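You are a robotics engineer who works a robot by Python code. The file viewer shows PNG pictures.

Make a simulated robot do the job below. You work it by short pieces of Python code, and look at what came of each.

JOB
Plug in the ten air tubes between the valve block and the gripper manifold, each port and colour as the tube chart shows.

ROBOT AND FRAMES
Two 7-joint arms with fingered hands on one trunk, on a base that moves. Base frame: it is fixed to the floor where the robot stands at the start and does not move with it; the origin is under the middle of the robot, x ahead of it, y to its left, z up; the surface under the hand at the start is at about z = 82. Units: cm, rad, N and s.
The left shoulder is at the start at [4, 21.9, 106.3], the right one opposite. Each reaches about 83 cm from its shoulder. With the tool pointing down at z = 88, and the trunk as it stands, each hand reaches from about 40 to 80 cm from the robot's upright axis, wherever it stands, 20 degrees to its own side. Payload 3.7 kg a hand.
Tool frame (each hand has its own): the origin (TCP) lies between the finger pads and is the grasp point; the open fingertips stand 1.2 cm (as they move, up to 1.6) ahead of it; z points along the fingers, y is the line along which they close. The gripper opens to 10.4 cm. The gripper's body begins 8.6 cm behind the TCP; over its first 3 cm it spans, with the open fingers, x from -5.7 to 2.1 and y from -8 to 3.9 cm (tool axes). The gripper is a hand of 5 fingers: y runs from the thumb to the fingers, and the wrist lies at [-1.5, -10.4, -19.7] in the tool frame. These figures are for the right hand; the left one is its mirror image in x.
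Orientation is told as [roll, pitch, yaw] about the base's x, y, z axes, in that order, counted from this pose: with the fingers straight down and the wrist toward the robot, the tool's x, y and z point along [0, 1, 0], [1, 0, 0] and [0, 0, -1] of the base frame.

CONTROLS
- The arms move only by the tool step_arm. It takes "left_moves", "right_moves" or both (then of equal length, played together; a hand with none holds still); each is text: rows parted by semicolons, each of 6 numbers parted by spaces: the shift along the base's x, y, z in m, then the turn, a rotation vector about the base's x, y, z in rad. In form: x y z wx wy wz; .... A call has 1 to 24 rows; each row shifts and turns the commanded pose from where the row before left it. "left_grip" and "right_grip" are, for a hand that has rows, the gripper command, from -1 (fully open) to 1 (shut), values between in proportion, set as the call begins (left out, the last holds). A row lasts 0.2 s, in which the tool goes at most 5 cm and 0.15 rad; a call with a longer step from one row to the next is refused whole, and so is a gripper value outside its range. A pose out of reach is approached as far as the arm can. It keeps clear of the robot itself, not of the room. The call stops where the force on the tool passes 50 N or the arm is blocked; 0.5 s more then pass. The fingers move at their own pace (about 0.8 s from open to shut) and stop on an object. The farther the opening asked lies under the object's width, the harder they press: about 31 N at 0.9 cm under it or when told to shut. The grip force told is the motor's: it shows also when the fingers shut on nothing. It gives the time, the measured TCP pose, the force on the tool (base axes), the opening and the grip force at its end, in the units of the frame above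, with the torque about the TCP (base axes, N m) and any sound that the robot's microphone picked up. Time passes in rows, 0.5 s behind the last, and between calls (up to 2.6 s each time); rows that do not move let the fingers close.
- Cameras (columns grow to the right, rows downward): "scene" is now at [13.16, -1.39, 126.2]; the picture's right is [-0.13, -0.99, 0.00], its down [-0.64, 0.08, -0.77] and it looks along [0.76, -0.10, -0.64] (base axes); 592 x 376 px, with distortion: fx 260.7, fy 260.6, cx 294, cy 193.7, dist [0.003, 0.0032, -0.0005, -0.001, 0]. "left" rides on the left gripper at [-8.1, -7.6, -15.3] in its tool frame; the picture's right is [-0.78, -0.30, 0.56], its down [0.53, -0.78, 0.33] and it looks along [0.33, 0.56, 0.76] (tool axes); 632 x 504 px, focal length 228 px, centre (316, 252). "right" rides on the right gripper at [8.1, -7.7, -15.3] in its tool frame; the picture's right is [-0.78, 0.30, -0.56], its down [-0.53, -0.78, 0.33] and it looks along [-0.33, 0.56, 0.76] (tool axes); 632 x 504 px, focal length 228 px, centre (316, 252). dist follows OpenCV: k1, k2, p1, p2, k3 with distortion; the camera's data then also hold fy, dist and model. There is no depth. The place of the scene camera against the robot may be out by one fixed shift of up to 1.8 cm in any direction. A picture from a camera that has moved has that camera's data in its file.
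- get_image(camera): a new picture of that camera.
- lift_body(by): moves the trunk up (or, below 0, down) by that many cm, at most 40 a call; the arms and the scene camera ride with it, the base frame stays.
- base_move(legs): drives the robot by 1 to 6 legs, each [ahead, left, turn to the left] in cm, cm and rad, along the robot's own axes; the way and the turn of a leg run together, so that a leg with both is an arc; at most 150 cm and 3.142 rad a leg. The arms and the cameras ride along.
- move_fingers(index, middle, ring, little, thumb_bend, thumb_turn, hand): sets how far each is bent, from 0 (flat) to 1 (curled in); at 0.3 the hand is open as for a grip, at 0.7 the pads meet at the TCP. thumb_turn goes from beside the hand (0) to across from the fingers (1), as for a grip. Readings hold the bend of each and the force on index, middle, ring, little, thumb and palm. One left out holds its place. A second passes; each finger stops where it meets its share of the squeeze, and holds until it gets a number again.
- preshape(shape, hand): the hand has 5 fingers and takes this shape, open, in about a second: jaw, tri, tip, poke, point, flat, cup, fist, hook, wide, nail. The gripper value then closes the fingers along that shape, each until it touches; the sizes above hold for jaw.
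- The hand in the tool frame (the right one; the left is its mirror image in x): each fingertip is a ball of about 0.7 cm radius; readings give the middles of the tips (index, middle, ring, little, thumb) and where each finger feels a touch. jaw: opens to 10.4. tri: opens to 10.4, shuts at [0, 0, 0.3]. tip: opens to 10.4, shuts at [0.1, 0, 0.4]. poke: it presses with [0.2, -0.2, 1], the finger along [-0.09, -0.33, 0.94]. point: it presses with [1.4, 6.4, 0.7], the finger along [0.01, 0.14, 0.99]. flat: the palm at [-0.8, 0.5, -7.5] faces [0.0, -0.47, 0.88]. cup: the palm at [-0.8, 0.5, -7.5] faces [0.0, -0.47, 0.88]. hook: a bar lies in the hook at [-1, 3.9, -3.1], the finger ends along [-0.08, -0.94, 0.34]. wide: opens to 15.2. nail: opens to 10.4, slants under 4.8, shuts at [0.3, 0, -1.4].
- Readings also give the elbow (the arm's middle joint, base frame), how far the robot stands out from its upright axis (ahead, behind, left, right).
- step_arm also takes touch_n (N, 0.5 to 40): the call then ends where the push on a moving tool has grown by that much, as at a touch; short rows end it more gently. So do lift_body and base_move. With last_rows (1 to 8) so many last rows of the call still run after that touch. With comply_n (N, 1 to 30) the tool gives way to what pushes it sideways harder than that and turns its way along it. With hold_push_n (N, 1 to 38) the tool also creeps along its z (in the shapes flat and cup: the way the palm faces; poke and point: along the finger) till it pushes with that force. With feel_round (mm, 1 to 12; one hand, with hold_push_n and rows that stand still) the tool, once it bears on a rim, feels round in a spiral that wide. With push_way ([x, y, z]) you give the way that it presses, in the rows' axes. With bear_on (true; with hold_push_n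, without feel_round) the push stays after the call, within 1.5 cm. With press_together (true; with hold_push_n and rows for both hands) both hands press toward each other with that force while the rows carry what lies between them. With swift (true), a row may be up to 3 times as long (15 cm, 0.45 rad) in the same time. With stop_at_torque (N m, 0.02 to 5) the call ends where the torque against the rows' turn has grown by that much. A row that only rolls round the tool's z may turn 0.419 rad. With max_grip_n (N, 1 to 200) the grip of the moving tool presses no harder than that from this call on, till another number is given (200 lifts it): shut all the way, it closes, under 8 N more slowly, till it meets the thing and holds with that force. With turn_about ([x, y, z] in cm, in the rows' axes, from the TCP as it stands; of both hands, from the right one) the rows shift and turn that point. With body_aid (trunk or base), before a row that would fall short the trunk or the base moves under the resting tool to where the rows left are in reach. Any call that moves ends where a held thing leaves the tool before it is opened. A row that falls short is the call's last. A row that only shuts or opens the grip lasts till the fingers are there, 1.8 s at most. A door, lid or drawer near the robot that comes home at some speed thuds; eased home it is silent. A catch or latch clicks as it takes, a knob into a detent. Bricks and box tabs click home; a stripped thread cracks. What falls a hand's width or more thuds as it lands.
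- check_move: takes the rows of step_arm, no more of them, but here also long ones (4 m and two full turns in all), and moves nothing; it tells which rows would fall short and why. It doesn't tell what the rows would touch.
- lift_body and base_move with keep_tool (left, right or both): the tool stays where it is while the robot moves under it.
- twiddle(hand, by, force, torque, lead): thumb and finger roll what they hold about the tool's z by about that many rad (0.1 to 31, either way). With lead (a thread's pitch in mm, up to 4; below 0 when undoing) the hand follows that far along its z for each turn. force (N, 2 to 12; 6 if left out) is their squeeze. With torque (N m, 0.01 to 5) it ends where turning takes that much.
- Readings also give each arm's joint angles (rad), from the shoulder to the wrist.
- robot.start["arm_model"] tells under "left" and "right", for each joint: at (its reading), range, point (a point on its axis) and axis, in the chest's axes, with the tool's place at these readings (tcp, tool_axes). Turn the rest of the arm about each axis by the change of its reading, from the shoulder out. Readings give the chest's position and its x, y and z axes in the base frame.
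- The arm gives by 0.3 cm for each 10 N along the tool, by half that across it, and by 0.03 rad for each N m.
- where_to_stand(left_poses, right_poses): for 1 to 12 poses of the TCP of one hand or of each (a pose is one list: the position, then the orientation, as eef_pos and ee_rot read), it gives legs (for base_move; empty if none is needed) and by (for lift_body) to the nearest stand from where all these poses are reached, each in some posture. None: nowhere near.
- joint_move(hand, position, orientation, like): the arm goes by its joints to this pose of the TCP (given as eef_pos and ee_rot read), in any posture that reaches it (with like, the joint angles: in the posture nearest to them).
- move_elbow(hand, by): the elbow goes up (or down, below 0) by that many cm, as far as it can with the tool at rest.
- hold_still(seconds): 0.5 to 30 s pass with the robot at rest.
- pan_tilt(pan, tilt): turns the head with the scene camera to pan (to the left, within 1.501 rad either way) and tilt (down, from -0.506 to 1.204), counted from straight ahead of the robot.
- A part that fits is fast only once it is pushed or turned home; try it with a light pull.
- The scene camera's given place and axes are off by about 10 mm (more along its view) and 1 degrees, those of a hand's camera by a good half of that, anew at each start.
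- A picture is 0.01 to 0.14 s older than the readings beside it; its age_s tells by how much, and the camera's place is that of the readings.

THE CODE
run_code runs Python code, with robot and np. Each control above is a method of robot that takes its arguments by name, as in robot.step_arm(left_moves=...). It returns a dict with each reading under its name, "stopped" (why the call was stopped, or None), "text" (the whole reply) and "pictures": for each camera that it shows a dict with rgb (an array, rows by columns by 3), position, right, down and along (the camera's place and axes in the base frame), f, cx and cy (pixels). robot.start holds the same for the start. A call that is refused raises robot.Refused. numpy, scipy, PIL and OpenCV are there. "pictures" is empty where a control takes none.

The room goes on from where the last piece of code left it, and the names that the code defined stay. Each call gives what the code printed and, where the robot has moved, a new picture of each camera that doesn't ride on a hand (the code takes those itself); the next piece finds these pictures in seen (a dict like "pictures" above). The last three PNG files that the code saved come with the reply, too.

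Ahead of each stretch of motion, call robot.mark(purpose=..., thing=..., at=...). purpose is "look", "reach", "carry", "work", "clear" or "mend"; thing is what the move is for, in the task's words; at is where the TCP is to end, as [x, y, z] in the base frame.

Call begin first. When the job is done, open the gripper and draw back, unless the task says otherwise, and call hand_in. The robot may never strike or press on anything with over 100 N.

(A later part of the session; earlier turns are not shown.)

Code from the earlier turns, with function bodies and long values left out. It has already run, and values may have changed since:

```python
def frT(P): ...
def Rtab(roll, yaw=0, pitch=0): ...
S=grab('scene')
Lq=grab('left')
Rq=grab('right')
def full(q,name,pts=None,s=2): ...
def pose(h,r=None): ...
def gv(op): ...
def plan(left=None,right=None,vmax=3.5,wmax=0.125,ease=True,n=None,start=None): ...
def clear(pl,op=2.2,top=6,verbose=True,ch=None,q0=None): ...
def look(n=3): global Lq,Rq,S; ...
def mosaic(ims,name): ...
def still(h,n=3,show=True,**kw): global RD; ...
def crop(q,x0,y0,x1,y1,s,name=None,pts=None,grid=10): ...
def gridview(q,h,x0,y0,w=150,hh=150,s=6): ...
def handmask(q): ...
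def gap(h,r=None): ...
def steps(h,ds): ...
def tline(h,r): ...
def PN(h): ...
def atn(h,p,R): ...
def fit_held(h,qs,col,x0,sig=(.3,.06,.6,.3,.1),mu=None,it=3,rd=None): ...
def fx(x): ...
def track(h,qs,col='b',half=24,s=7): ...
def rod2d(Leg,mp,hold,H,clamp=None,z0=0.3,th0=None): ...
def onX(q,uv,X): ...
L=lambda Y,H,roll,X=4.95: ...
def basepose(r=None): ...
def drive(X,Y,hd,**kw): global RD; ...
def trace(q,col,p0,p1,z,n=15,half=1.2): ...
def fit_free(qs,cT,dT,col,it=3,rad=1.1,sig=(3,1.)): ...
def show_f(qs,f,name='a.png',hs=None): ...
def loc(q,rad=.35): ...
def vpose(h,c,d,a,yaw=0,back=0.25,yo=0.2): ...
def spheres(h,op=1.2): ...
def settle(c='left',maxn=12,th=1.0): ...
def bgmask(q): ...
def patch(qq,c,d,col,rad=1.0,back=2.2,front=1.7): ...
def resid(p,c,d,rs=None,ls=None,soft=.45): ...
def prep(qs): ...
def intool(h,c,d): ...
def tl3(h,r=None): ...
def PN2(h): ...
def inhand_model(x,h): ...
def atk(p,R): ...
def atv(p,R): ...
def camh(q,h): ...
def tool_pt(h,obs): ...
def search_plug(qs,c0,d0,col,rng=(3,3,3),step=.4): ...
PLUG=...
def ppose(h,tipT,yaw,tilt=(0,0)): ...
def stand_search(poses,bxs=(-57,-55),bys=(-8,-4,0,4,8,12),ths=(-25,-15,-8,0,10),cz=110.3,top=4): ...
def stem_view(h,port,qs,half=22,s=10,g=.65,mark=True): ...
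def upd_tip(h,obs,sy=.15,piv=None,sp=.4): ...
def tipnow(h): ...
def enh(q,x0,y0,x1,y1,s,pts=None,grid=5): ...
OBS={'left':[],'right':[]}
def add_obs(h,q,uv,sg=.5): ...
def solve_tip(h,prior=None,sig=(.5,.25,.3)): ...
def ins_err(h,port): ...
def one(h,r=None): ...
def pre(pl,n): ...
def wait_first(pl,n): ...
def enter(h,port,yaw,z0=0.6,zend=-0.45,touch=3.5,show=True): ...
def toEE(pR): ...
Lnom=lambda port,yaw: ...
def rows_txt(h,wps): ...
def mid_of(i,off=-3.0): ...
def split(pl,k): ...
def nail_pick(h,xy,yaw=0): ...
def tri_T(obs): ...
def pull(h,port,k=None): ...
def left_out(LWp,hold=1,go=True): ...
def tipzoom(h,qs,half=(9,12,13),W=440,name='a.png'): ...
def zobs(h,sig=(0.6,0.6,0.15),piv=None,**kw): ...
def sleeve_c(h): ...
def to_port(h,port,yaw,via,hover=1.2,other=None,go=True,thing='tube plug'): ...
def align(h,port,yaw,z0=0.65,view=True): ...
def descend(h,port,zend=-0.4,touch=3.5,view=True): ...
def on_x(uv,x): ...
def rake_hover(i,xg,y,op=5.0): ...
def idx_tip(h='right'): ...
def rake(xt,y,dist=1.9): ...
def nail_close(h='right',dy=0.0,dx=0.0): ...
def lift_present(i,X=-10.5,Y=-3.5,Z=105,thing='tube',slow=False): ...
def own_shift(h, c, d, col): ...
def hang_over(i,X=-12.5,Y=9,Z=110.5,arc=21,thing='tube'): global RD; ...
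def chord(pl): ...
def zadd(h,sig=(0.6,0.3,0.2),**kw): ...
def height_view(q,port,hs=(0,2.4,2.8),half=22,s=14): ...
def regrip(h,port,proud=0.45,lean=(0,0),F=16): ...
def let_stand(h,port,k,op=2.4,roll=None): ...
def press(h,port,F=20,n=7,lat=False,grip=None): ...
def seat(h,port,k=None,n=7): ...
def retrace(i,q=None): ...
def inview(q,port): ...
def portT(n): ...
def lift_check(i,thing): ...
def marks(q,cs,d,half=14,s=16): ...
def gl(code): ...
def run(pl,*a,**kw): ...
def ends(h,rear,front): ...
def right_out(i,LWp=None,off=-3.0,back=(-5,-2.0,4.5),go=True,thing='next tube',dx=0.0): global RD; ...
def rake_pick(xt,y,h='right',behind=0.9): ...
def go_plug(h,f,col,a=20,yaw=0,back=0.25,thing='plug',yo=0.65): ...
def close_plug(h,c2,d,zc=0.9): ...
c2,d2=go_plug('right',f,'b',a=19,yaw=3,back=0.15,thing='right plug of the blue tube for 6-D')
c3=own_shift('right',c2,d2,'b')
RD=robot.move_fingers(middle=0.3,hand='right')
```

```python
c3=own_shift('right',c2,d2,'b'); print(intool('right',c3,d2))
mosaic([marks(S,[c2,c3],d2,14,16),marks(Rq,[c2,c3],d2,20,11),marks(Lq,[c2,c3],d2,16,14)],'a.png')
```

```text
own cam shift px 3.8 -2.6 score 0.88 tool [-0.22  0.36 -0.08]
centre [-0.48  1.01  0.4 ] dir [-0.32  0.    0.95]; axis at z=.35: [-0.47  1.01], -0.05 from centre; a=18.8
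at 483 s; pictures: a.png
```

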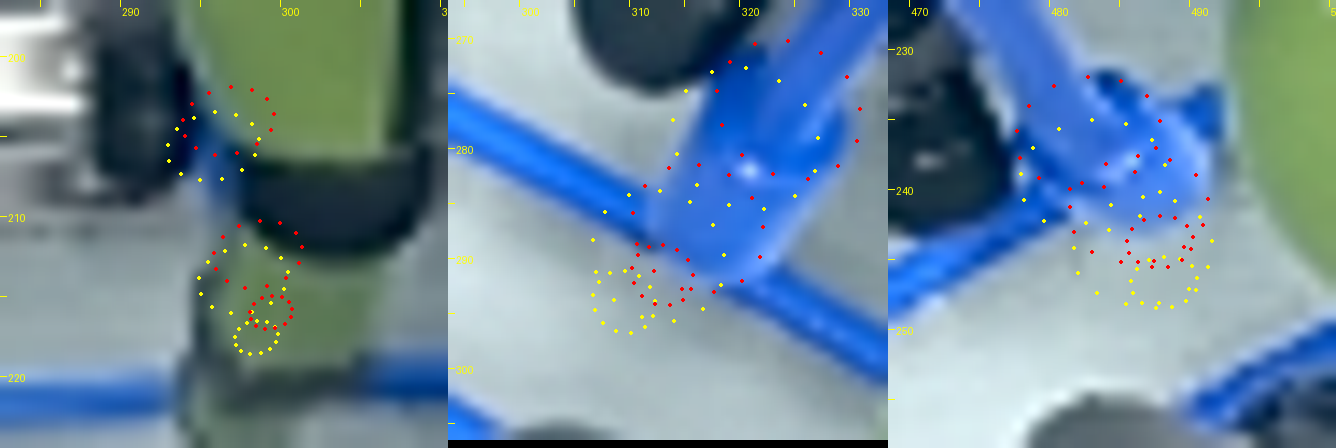

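```python
def close2(h,sh=None):
    sg=1 if h=='left' else -1
    p,R=pose(h)
    if sh is not None: run(steps(h,[R@np.array(sh)]),show=False,**{h+'_grip':gv(2.4)})
    r=still(h,1,show=False,max_grip_n=12,**{h+'_grip':gv(0.62)}); print(r[h+'_opening'],tl3(h))
    r=still(h,3,show=False,max_grip_n=12,**{h+'_grip':gv(0.1)}); print(tl3(h))
    PLUG[h]={'tip':np.array([sg*0.5,-0.1,3.3]),'d':np.array([sg*0.15,-0.1,1.]),'piv':np.array([0,0.3,0.4])}
    PLUG[h]['piv']=sleeve_c(h); OBS[h]=[]; print('sleeve at',PLUG[h]['piv'])
    look(3); prep([S,Lq,Rq]); tipzoom(h,[S,Rq,Lq] if h=='left' else [S,Lq,Rq],half=(9,14,22))
close2('right',[-0.25,0.6,-0.12])
```

```text
0.99 t485.8 gf 11.5 ff [2.9, 0.0, 0.0, 0.0, 3.2, 0.0] tips [[0.89, 1.1, 0.4], [-0.9, 0.8, 0.31], [-0.03, -0.89, 0.2]] touch [[0.54, 0.71, 0.44], [0.21, -0.38, 0.29]]
t487.1 gf 5.0 ff [0.3, 0.0, 0.1, 0.0, 1.5, 0.0] tips [[0.82, 1.03, 0.4], [-0.91, 0.5, 0.16], [-0.08, -0.6, 0.07]] touch [[0.01, -0.12, 0.48]]
sleeve at [0.  0.3 0.4]
scene x0,y0 288 211 s 24 offX 0 pred [297.  220.4] -> picture [227. 237.]
left x0,y0 473 236 s 15 offX 432 pred [486.9 250.5] -> picture [649. 225.]
right x0,y0 276 278 s 10 offX 852 pred [297.5 300.2] -> picture [1072.  227.]
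at 487 s; pictures: scene, a.png
```

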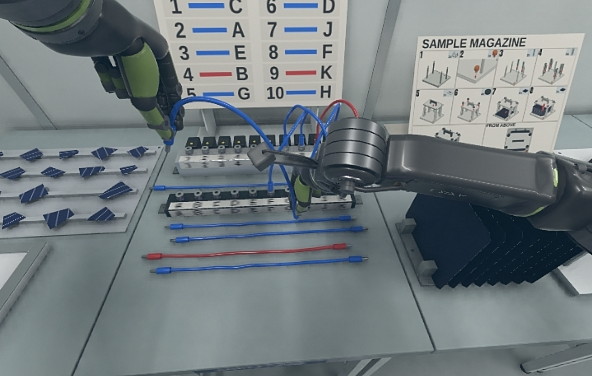

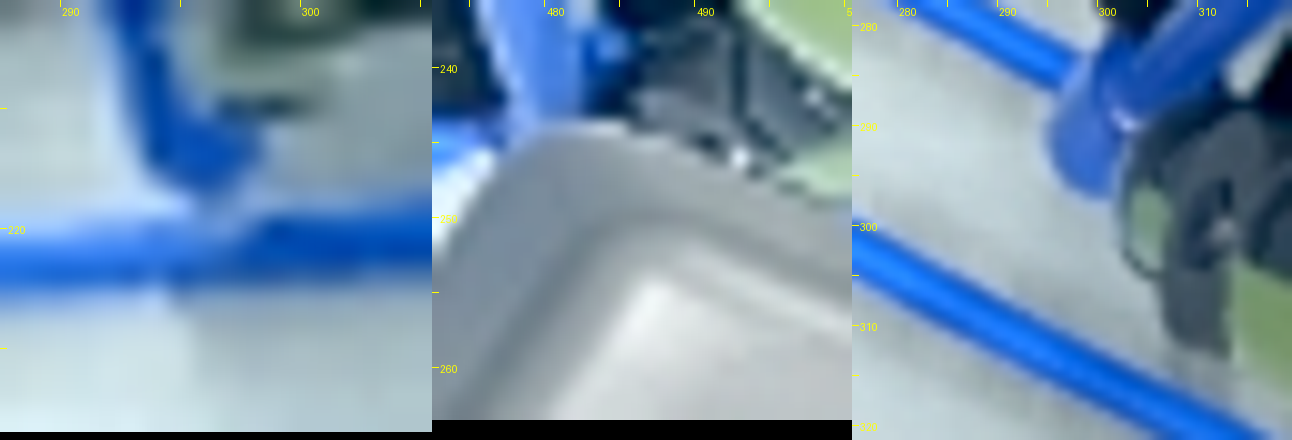

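```python
p,R=pose('right')
r=run(steps('right',[[0,0,0],R@np.array([-0.2,0.3,0.45])]),show=False,right_grip=gv(2.6))
settle('right'); look(3); prep([S,Lq,Rq]); c4=own_shift('right',c3,d2,'b'); print(intool('right',c4,d2)); print(tl3('right'))
mosaic([marks(S,[c3,c4],d2,14,16),marks(Rq,[c3,c4],d2,20,11),marks(Lq,[c3,c4],d2,16,14)],'a.png')
```

```text
own cam shift px -9.0 -7.4 score 0.47 tool [0.84 0.29 0.28]
centre [0.92 0.38 0.35] dir [-0.32  0.    0.95]; axis at z=.35: [0.92 0.38], 0.00 from centre; a=18.8
t488.8 gf 0.1 ff [0.0, 0.1, 0.0, 0.0, 0.0, 0.0] tips [[0.87, 2.03, 0.39], [-0.79, 2.0, 0.41], [0.01, -2.07, 0.37]] touch []
at 489 s; pictures: scene, a.png
```

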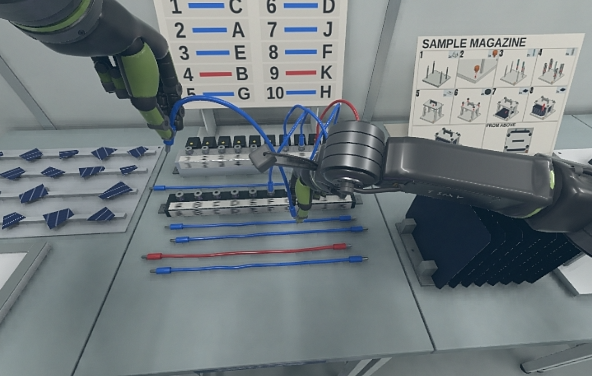

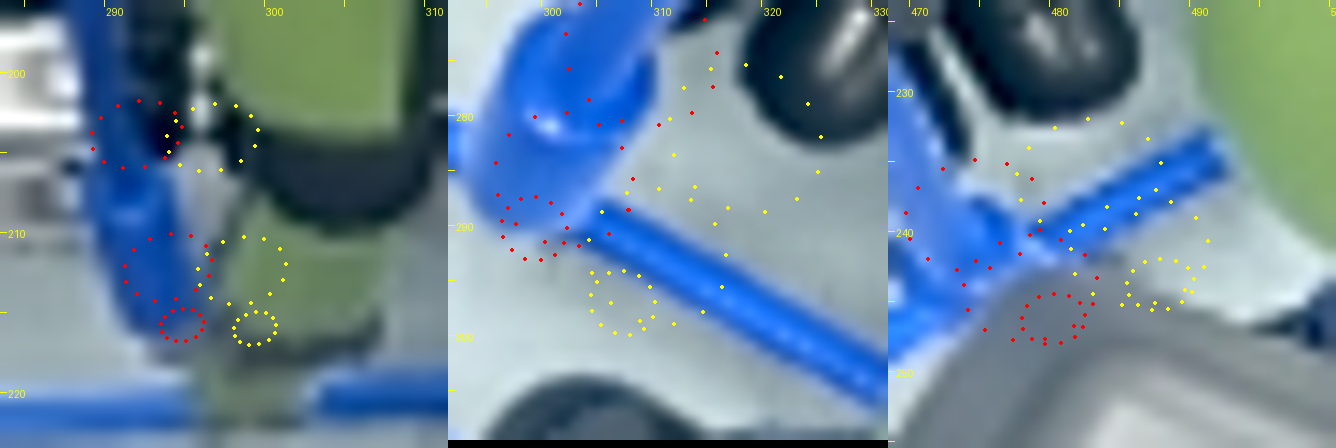

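```python
c5,d5=ends('right',[(S,(291,206.7)),(Rq,(303.7,276)),(Lq,(473.6,241))],[(S,(293.2,214.3)),(Rq,(297.8,284.3))])
f5=fit_free([S,Rq],c5,d5,'b'); print(f5, intool('right',f5[0],f5[1]))
mosaic([marks(S,[c5],d5,14,16),marks(Rq,[c5],d5,20,11),marks(Lq,[c5],d5,16,14)],'a.png'); print(tl3('left')); full(Lq,'b.png',s=2)
```

```text
[0.2 0.2 0.4] [0.1 0.2] len 2.71
centre [0.89 0.7  1.36] dir [-0.31  0.14  0.94]; axis at z=.35: [1.22 0.55], -1.08 from centre; a=18.2
(array([-8.17, -6.37, 88.21]), array([-0.19, -0.11, -0.98]), 0.07540848143969696) centre [0.91 0.74 1.1 ] dir [-0.26 -0.13  0.96]; axis at z=.35: [1.11 0.84], -0.79 from centre; a=14.9
t488.8 gf 8.9 ff [6.1, 4.6, 0.0, 0.1, 7.7, 0.0] tips [[-0.81, 1.11, 0.47], [0.75, 0.79, 0.61], [-0.06, -0.97, 0.21]] touch [[-0.44, 0.69, 0.27], [0.38, 0.44, 0.73], [-0.01, -0.39, 0.29]]
at 489 s; pictures: a.png, b.png
```

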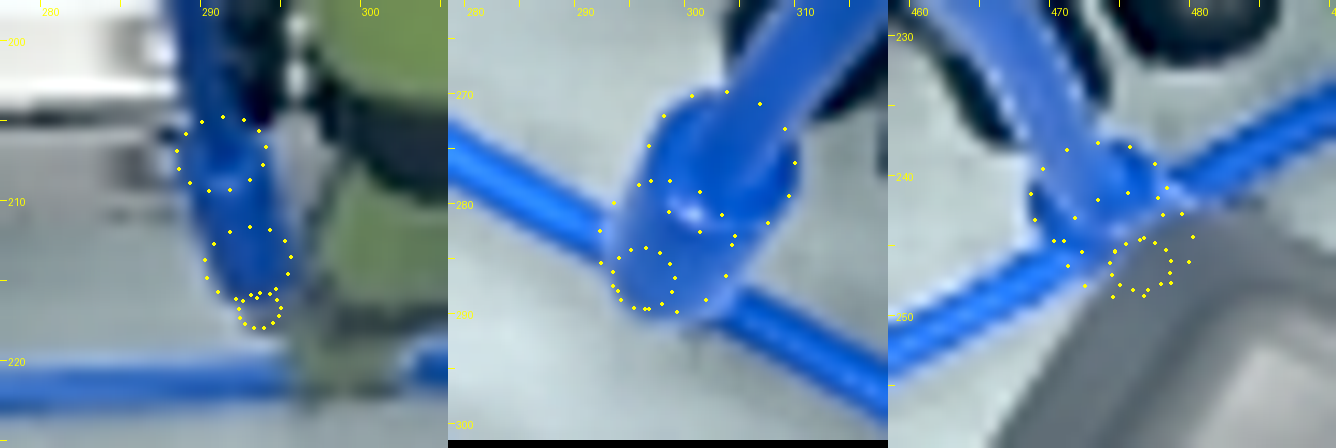

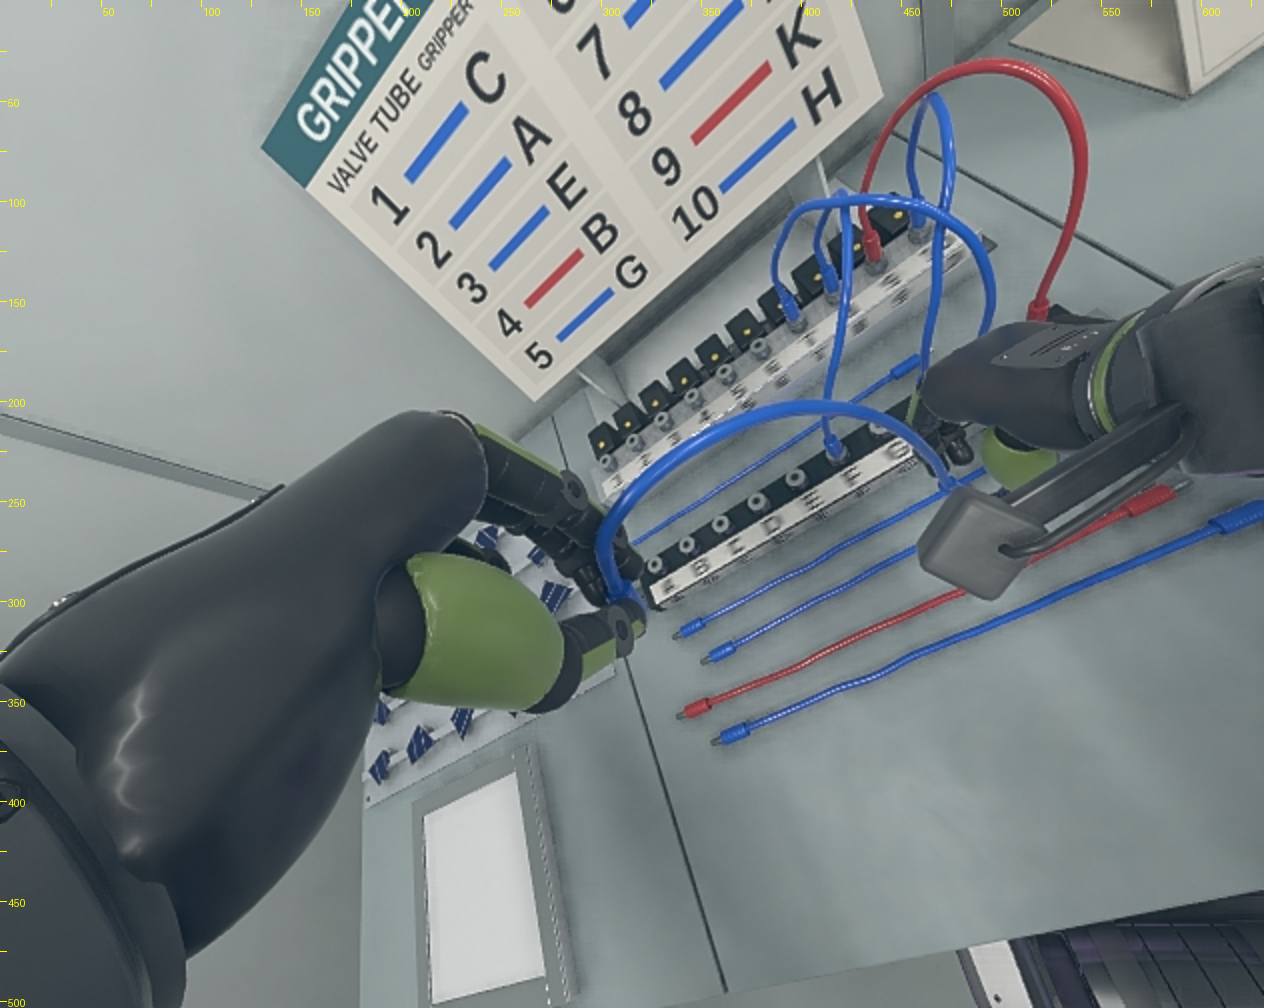

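```python
p,R=pose('right')
robot.mark(purpose='reach',thing='right plug of the blue tube for 6-D',at=list(frT(p+R@np.array([1.16,0.46,0.43]))))
r=run(steps('right',[R@np.array([1.16,0.46,0.43])/2]*2),show=False)
settle('right'); look(3); prep([S,Lq,Rq]); c6=own_shift('right',c5,d5,'b'); print(intool('right',c6,d5))
mosaic([marks(S,[c5,c6],d5,14,16),marks(Rq,[c5,c6],d5,20,11),marks(Lq,[c5,c6],d5,16,14)],'a.png')
```

```text
own cam shift px 0.2 -1.4 score 0.95 tool [ 0.03  0.12 -0.01]
centre [-0.31  0.47  0.85] dir [-0.31  0.14  0.94]; axis at z=.35: [-0.14  0.39], -0.54 from centre; a=18.2
at 490 s; pictures: scene, a.png
```

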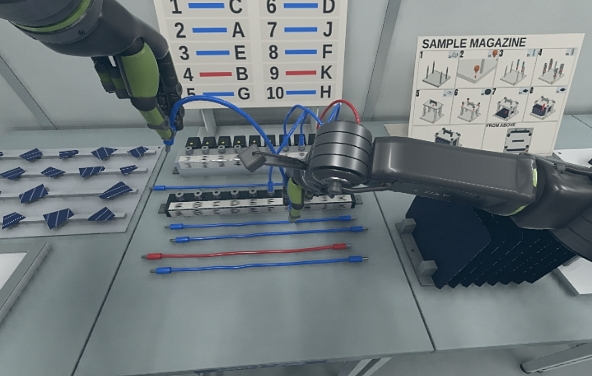

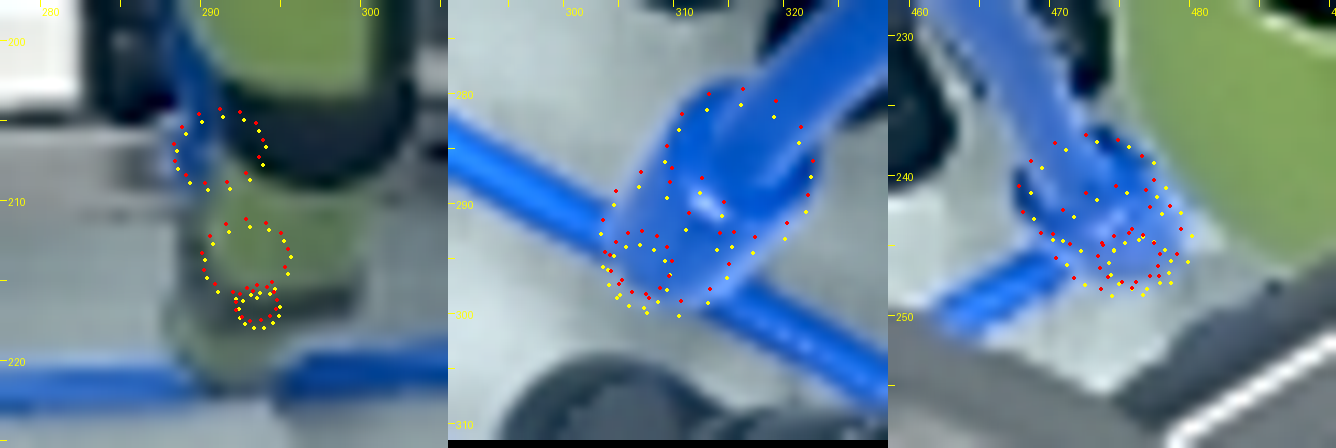

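```python
def close1(h):
    sg=1 if h=='left' else -1
    r=still(h,4,show=False,max_grip_n=12,**{h+'_grip':gv(0.1)}); print(tl3(h))
    PLUG[h]={'tip':np.array([sg*0.5,-0.1,3.3]),'d':np.array([sg*0.15,-0.1,1.]),'piv':np.array([0,0.3,0.4])}
    PLUG[h]['piv']=sleeve_c(h); OBS[h]=[]; print('sleeve at',PLUG[h]['piv'])
    look(3); prep([S,Lq,Rq]); tipzoom(h,[S,Rq,Lq] if h=='left' else [S,Lq,Rq],half=(9,14,22))
close1('right')
```

```text
t491.7 gf 11.1 ff [6.8, 9.3, 0.0, 0.0, 9.3, 0.0] tips [[0.82, 0.66, 0.4], [-0.79, 0.91, 0.48], [0.13, -0.83, 0.16]] touch [[0.5, 0.55, 0.26], [-0.52, 0.6, 0.66], [-0.09, -0.35, 0.26]]
sleeve at [-0.03  0.25  0.39]
scene x0,y0 282 212 s 24 offX 0 pred [291.4 220.5] -> picture [237. 216.]
left x0,y0 463 239 s 15 offX 432 pred [476.7 252.8] -> picture [644. 214.]
right x0,y0 276 280 s 10 offX 852 pred [297.9 301.8] -> picture [1076.  223.]
at 492 s; pictures: scene, a.png
```

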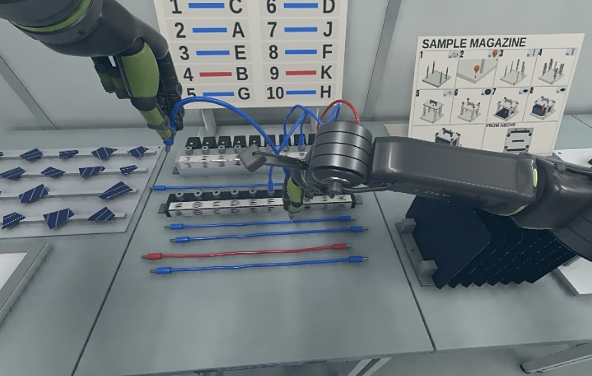

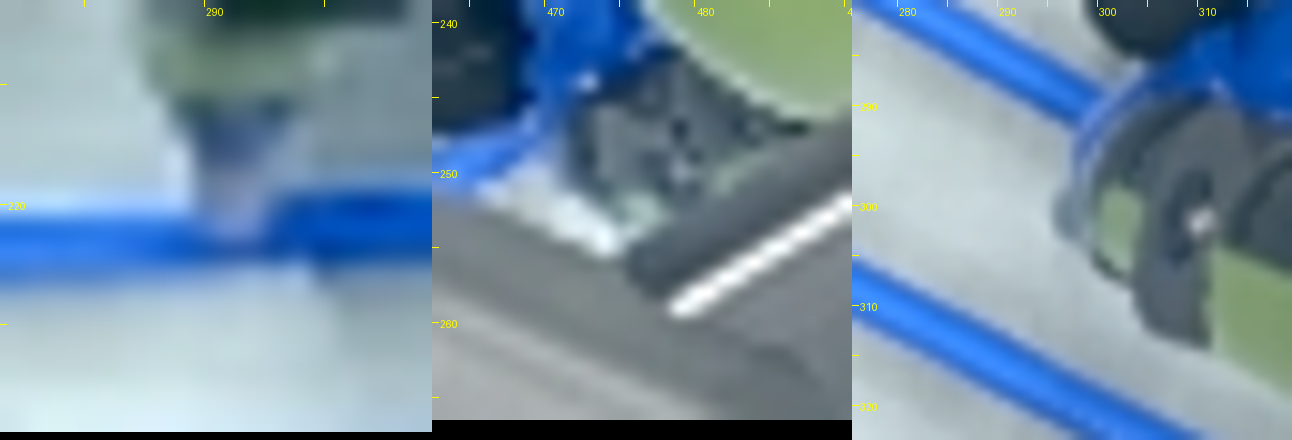

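```python
zobs('right',sig=(0.6,0.6,0.4),scene=(232,210,0.5),right=(1087,220,0.6))
RD=robot.move_fingers(ring=1.0,hand='right'); print(tl3('right'))
MP=(np.array([-4.,10,99]),Rtab(-12,-35))
pl=plan(left=[MP]); clear(pl,top=2); print(chord(pl))
robot.mark(purpose='carry',thing='blue tube plug to valve port 6',at=list(frT(ppose('left',portT(6)+[0,0,1],-30)[0])))
r=run(pl,show=False); print(tl3('left')); print(tl3('right'))
look(3); prep([S,Lq,Rq]); tipzoom('left',[S,Rq,Lq],half=(10,18,13))
```

```text
right tip [-0.61 -0.05  3.14] sd [0.1  0.12 0.21] d [-0.21 -0.11  0.97] res [ 1.7 -0.8 -1.1 -0.1 -0.2  0.1 -0.4] | world [-8.79 -6.29 85.7 ]
t492.7 gf 12.5 ff [7.6, 9.0, 0.0, 0.0, 7.6, 0.1] tips [[0.72, 0.54, 0.31], [-0.91, 0.97, 0.58], [0.01, -0.63, 0.26]] touch [[0.52, 0.75, 0.17], [-0.57, 0.83, 0.51], [-0.14, -0.09, 0.31]]
rows 7 [((7.6, 'ttip/cam', 1), 'LR'), ((9.0, 'itip', 0), ('l', 'table'))] LR (7.6, 'ttip/cam', 1) {'left': array([0.  , 0.33]), 'right': array([0.  , 0.65])}
[27. 26. 25. 24. 22. 21. 21. 21.]
t494.7 gf 8.7 ff [5.5, 3.9, 0.1, 0.0, 7.5, 0.1] tips [[-0.77, 1.11, 0.47], [0.75, 0.79, 0.61], [-0.06, -0.97, 0.21]] touch [[-0.53, 0.72, 0.37], [0.44, 0.47, 0.64], [-0.09, -0.41, 0.29]]
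t494.7 gf 12.2 ff [7.4, 9.2, 0.0, 0.0, 7.6, 0.1] tips [[0.72, 0.54, 0.31], [-0.91, 0.97, 0.58], [0.01, -0.63, 0.26]] touch [[0.54, 0.66, 0.27], [-0.5, 0.78, 0.5], [0.01, -0.07, 0.29]]
scene x0,y0 193 160 s 22 offX 0 pred [203.3 170.1] -> picture [238. 233.]
right x0,y0 127 25 s 12 offX 440 pred [144.7  43.3] -> picture [658. 226.]
left x0,y0 307 294 s 16 offX 872 pred [320.2 306.7] -> picture [1092.  211.]
at 495 s; pictures: scene, a.png
```

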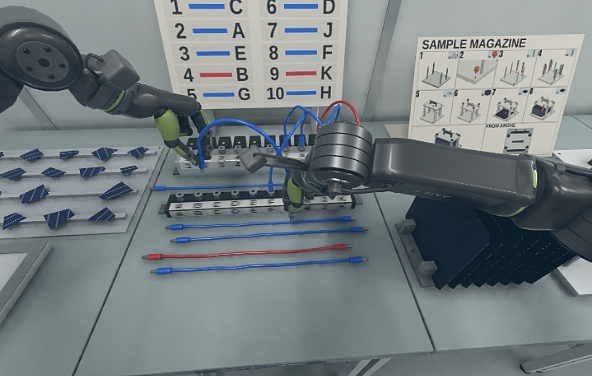

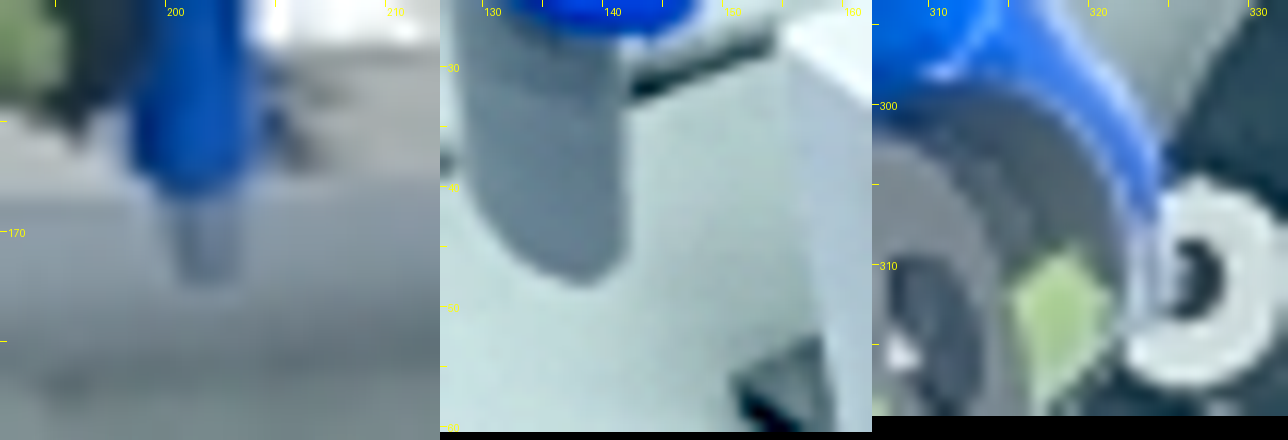

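```python
zobs('left',sig=(0.6,0.6,0.4),scene=(207,255,0.4),right=(548,203,0.7),left=(1125,275,0.7))
pV=portT(6); pL=ppose('left',pV+[0,0,1.0],-30)
via=[(np.array([6,4.5,100.]),Rtab(-12,-33)),(pL[0]+[-0.5,1,4],pL[1])]
rv=[(np.array([-8.5,-3.5,91.5]),Rtab(10,-5))]
pl=to_port('left',6,-30,via,hover=1.0,other=rv,go=False); print(chord(pl))
```

```text
left tip [ 0.82 -0.35  3.39] sd [0.08 0.03 0.04] d [ 0.3  -0.18  0.94] res [-0.5  0.3 -0.3  0.2 -0.3 -1.1 -0.1 -0.7 -0.1] | world [-3.97 10.12 95.55]
pose [12.87 -1.64 92.84] [-17.62 -10.53 -28.36]
rows 9 [((3.0, 'ttip', 9), ('l', 'vports')), ((3.3, 'lmcp', 9), ('l', 'chart')), ((3.4, 'elbow', 0), ('r', 'stack'))] LR (9.0, 'cam/palm', 9) {'left': array([0.  , 0.62]), 'right': array([0.  , 0.64])}
[21. 20. 20. 20. 21. 21. 22. 22. 22. 22.]
at 495 s; pictures: scene
```

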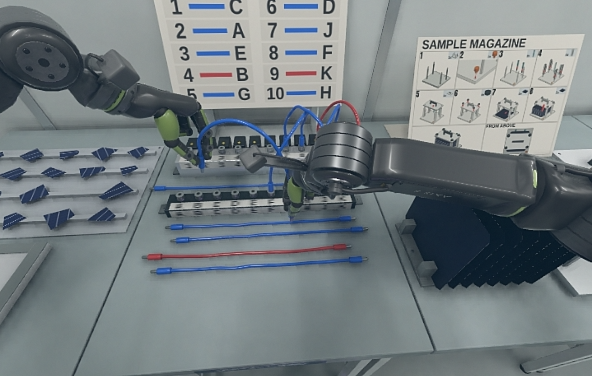

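```python
r=to_port('left',6,-30,via,hover=0.9,other=rv,thing='blue tube plug')
full(Rq,'b.png',s=2)
```

```text
pose [12.87 -1.64 92.74] [-17.62 -10.53 -28.36]
rows 9 [((2.9, 'ttip', 9), ('l', 'vports')), ((3.3, 'lmcp', 9), ('l', 'chart')), ((3.4, 'elbow', 0), ('r', 'stack'))] LR (8.9, 'cam/palm', 9) {'left': array([0.  , 0.62]), 'right': array([0.  , 0.64])}
t497.0 left p [12.76 -1.74 92.64] F [-0.4, 0.1, 0.0] mean None ff [5.6, 4.1, 0.0, 0.0, 7.3, 0.0] stop  {}
t497.0 gf 8.5 ff [5.6, 4.1, 0.0, 0.0, 7.3, 0.0] tips [[-0.77, 1.11, 0.47], [0.75, 0.79, 0.61], [0.06, -0.9, 0.21]] touch [[-0.42, 0.72, 0.28], [0.4, 0.5, 0.66], [-0.02, -0.41, 0.28]]
t497.0 gf 11.8 ff [6.2, 9.1, 0.0, 0.0, 7.8, 0.1] tips [[0.72, 0.54, 0.31], [-0.9, 1.08, 0.45], [0.04, -0.58, 0.15]] touch [[0.53, 0.58, 0.33], [-0.49, 0.79, 0.56], [-0.1, -0.07, 0.27]]
err [-0.11 -0.09  0.8 ]
scene x0,y0 260 133 s 24 offX 0 pred [269.2 142. ] -> picture [234. 228.]
right x0,y0 321 140 s 18 offX 432 pred [332.8 152.3] -> picture [653. 230.]
left x0,y0 310 298 s 16 offX 864 pred [322.6 311.1] -> picture [1073.  217.]
at 497 s; pictures: scene, a.png, b.png
```

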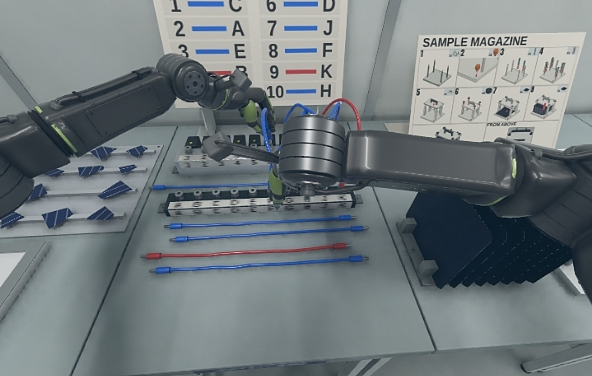

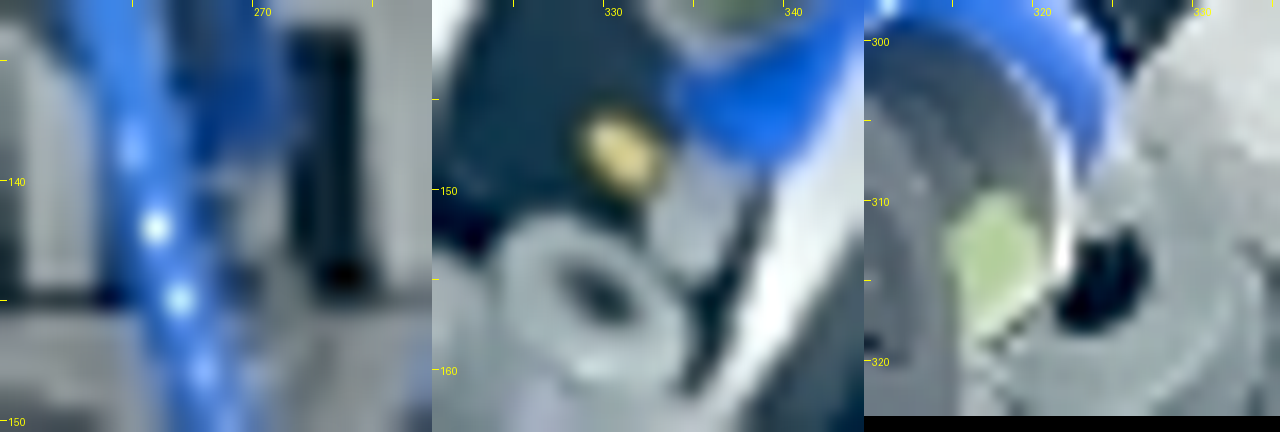

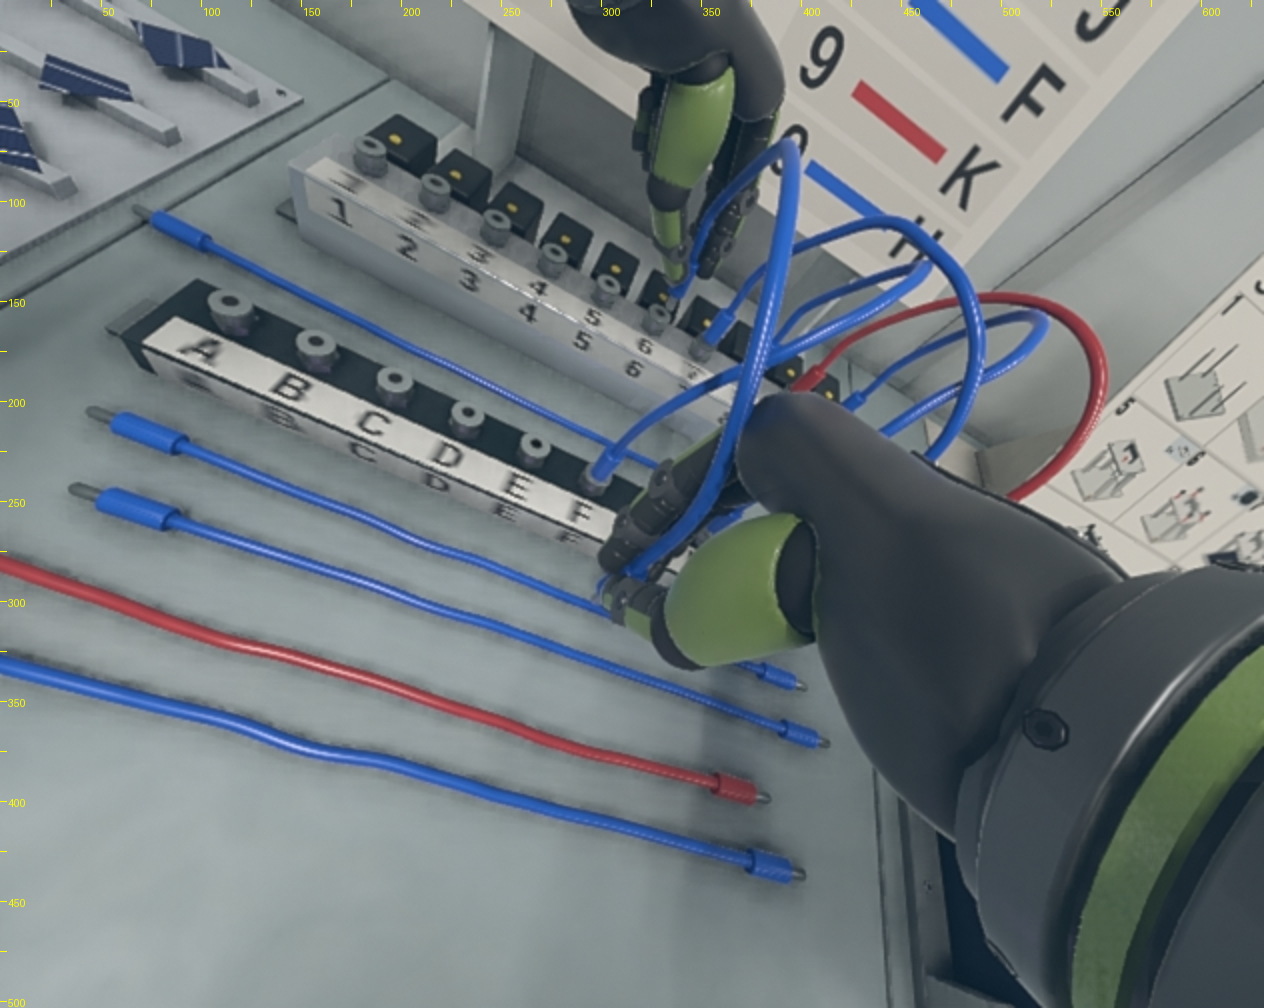

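```python
import inspect
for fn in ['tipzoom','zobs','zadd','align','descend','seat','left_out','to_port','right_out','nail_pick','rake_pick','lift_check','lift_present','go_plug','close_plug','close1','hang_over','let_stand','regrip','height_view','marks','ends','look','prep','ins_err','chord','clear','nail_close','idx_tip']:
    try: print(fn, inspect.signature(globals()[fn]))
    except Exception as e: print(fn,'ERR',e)
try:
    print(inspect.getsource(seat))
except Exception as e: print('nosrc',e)
tipzoom('left')
print(PLUG)
```

```text
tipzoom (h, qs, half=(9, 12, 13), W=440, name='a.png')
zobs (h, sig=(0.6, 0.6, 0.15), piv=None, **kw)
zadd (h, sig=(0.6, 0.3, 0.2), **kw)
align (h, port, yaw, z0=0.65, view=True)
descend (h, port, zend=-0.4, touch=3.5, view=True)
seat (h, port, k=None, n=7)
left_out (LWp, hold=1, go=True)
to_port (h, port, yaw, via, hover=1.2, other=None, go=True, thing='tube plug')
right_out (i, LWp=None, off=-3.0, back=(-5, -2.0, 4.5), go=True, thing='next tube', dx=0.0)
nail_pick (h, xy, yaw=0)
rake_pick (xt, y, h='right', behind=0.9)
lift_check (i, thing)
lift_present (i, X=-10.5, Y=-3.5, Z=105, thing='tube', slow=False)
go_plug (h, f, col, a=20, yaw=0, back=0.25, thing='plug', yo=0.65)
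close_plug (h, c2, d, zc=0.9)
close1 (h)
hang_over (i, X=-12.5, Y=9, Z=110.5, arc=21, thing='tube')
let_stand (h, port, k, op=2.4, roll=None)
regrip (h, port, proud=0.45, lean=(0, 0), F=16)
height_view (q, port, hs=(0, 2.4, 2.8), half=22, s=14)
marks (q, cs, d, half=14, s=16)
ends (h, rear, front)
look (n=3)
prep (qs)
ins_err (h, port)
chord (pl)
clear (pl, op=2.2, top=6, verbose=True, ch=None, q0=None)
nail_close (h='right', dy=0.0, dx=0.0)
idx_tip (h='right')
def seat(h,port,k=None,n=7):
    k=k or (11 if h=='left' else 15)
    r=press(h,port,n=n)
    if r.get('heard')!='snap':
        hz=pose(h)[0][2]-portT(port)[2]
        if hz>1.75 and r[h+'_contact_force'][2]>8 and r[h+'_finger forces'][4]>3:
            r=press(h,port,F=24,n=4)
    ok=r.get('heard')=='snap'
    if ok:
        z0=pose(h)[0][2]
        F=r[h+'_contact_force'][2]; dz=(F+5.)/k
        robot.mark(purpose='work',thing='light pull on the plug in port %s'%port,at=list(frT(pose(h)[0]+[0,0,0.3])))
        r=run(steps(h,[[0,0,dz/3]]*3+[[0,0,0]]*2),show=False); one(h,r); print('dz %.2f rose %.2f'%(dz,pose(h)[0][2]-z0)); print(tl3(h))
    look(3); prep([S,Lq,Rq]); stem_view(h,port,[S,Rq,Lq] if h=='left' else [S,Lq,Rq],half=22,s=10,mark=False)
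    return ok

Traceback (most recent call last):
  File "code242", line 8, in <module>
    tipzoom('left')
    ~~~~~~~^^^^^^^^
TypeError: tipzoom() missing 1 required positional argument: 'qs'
at 497 s; pictures: none, as the robot has not moved
```

```python
look(3); prep([S,Lq,Rq]); tipzoom('left',[S,Rq,Lq]); print(PLUG); print(tl3('left')); print(tl3('right')); print(ins_err('left',6))
full(S,'b.png',s=2)
```

```text
scene x0,y0 260 133 s 24 offX 0 pred [269.2 142. ] -> picture [234. 228.]
right x0,y0 321 140 s 18 offX 432 pred [332.8 152.3] -> picture [653. 230.]
left x0,y0 310 298 s 16 offX 864 pred [322.6 311.1] -> picture [1073.  217.]
{'left': {'tip': array([ 0.82, -0.35,  3.39]), 'd': array([ 0.3 , -0.18,  0.94]), 'piv': array([-0.12,  0.23,  0.43])}, 'right': {'tip': array([-0.61, -0.05,  3.14]), 'd': array([-0.21, -0.11,  0.97]), 'piv': array([-0.03,  0.25,  0.39])}}
t497.0 gf 8.5 ff [5.6, 4.1, 0.0, 0.0, 7.3, 0.0] tips [[-0.77, 1.11, 0.47], [0.75, 0.79, 0.61], [0.06, -0.9, 0.21]] touch [[-0.42, 0.72, 0.28], [0.4, 0.5, 0.66], [-0.02, -0.41, 0.28]]
t497.0 gf 11.8 ff [6.2, 9.1, 0.0, 0.0, 7.8, 0.1] tips [[0.72, 0.54, 0.31], [-0.9, 1.08, 0.45], [0.04, -0.58, 0.15]] touch [[0.53, 0.58, 0.33], [-0.49, 0.79, 0.56], [-0.1, -0.07, 0.27]]
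[-0.11 -0.09  0.8 ]
at 497 s; pictures: a.png, b.png
```

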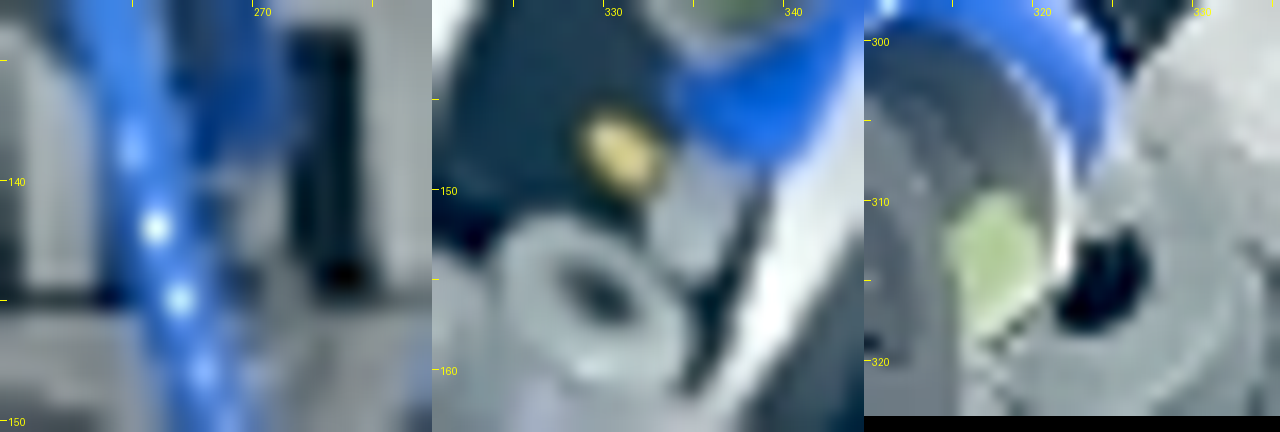

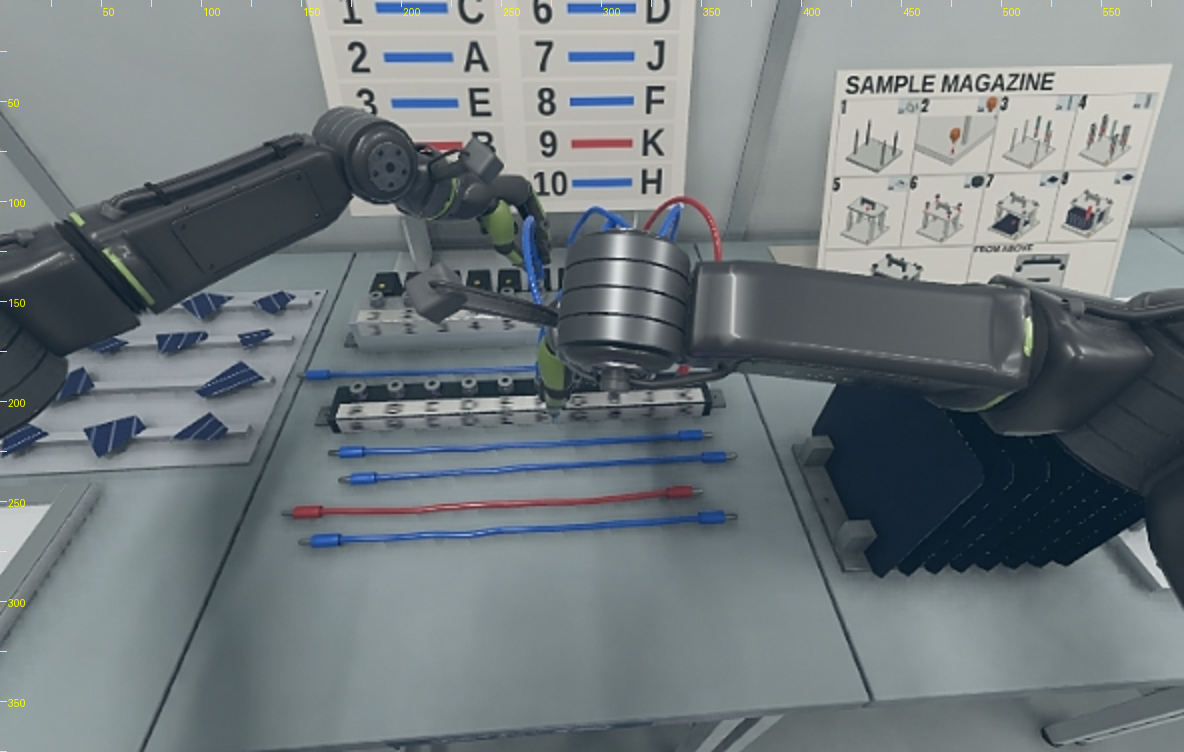

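```python
zobs('left',sig=(0.5,0.5,0.12),right=(688,238,0.4),left=(1090,185,0.6),scene=(255,218,0.7))
print(ins_err('left',6), PLUG['left'])
p,R=pose('left'); print(R@PLUG['left']['d'])
```

```text
left tip [ 0.69 -0.22  3.39] sd [0.07 0.07 0.08] d [ 0.25 -0.13  0.96] res [-1.6 -0.9  1.3 -1.2 -0.3  0.2 -0.3  0.3  0. ] | world [12.94 -2.25 89.21]
[-0.07 -0.26  0.85] {'tip': array([ 0.69, -0.22,  3.39]), 'd': array([ 0.25, -0.13,  0.96]), 'piv': array([-0.1 ,  0.2 ,  0.41])}
[ 0.02 -0.06 -1.  ]
at 497 s; pictures: none, as the robot has not moved
```

```python
robot.mark(purpose='work',thing='blue tube plug into valve port 6',at=list(frT(pose('left')[0]+[0,0.25,-2.2])))
r=descend('left',6)
```

```text
t498.5 left p [12.89 -1.33 91.63] F [-0.2, 0.8, 1.8] mean None ff [5.8, 4.7, 0.0, 0.1, 7.8, 0.0] stop  {}
err [ 0.07  0.15 -0.15]
t498.5 gf 8.6 ff [5.8, 4.7, 0.0, 0.1, 7.8, 0.0] tips [[-0.77, 1.11, 0.47], [0.75, 0.79, 0.61], [0.06, -0.9, 0.21]] touch [[-0.4, 0.71, 0.23], [0.35, 0.47, 0.69], [0.01, -0.43, 0.28]]
at 499 s; pictures: scene, a.png
```

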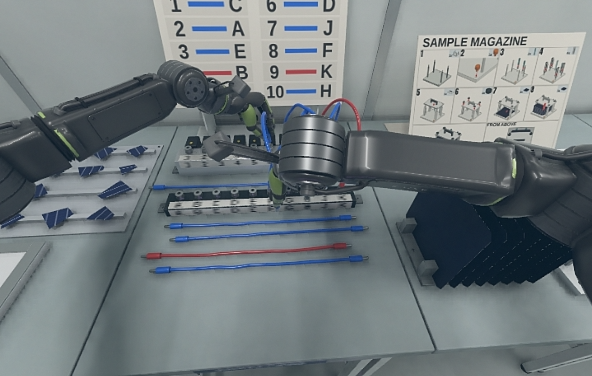

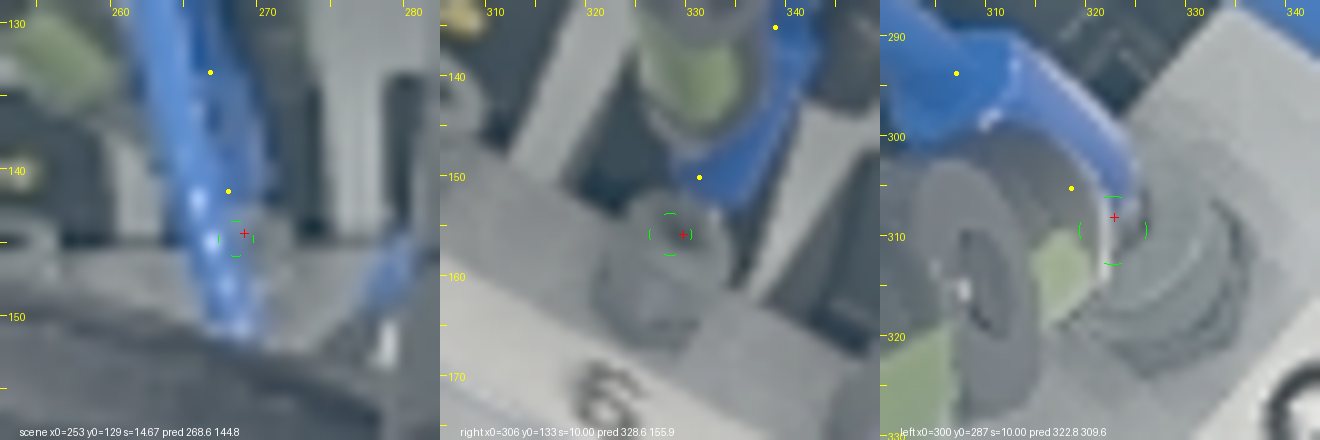

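```python
tipzoom('left',[S,Rq,Lq]); mosaic([height_view(Rq,6,hs=(0,0.85,3.25)),height_view(Lq,6,hs=(0,0.85,3.25))],'b.png')
```

```text
scene x0,y0 260 136 s 24 offX 0 pred [268.6 144.8] -> picture [219. 224.]
right x0,y0 317 144 s 18 offX 432 pred [328.6 155.9] -> picture [649. 224.]
left x0,y0 309 297 s 16 offX 864 pred [321.9 309.8] -> picture [1079.  213.]
at 499 s; pictures: a.png, b.png
```

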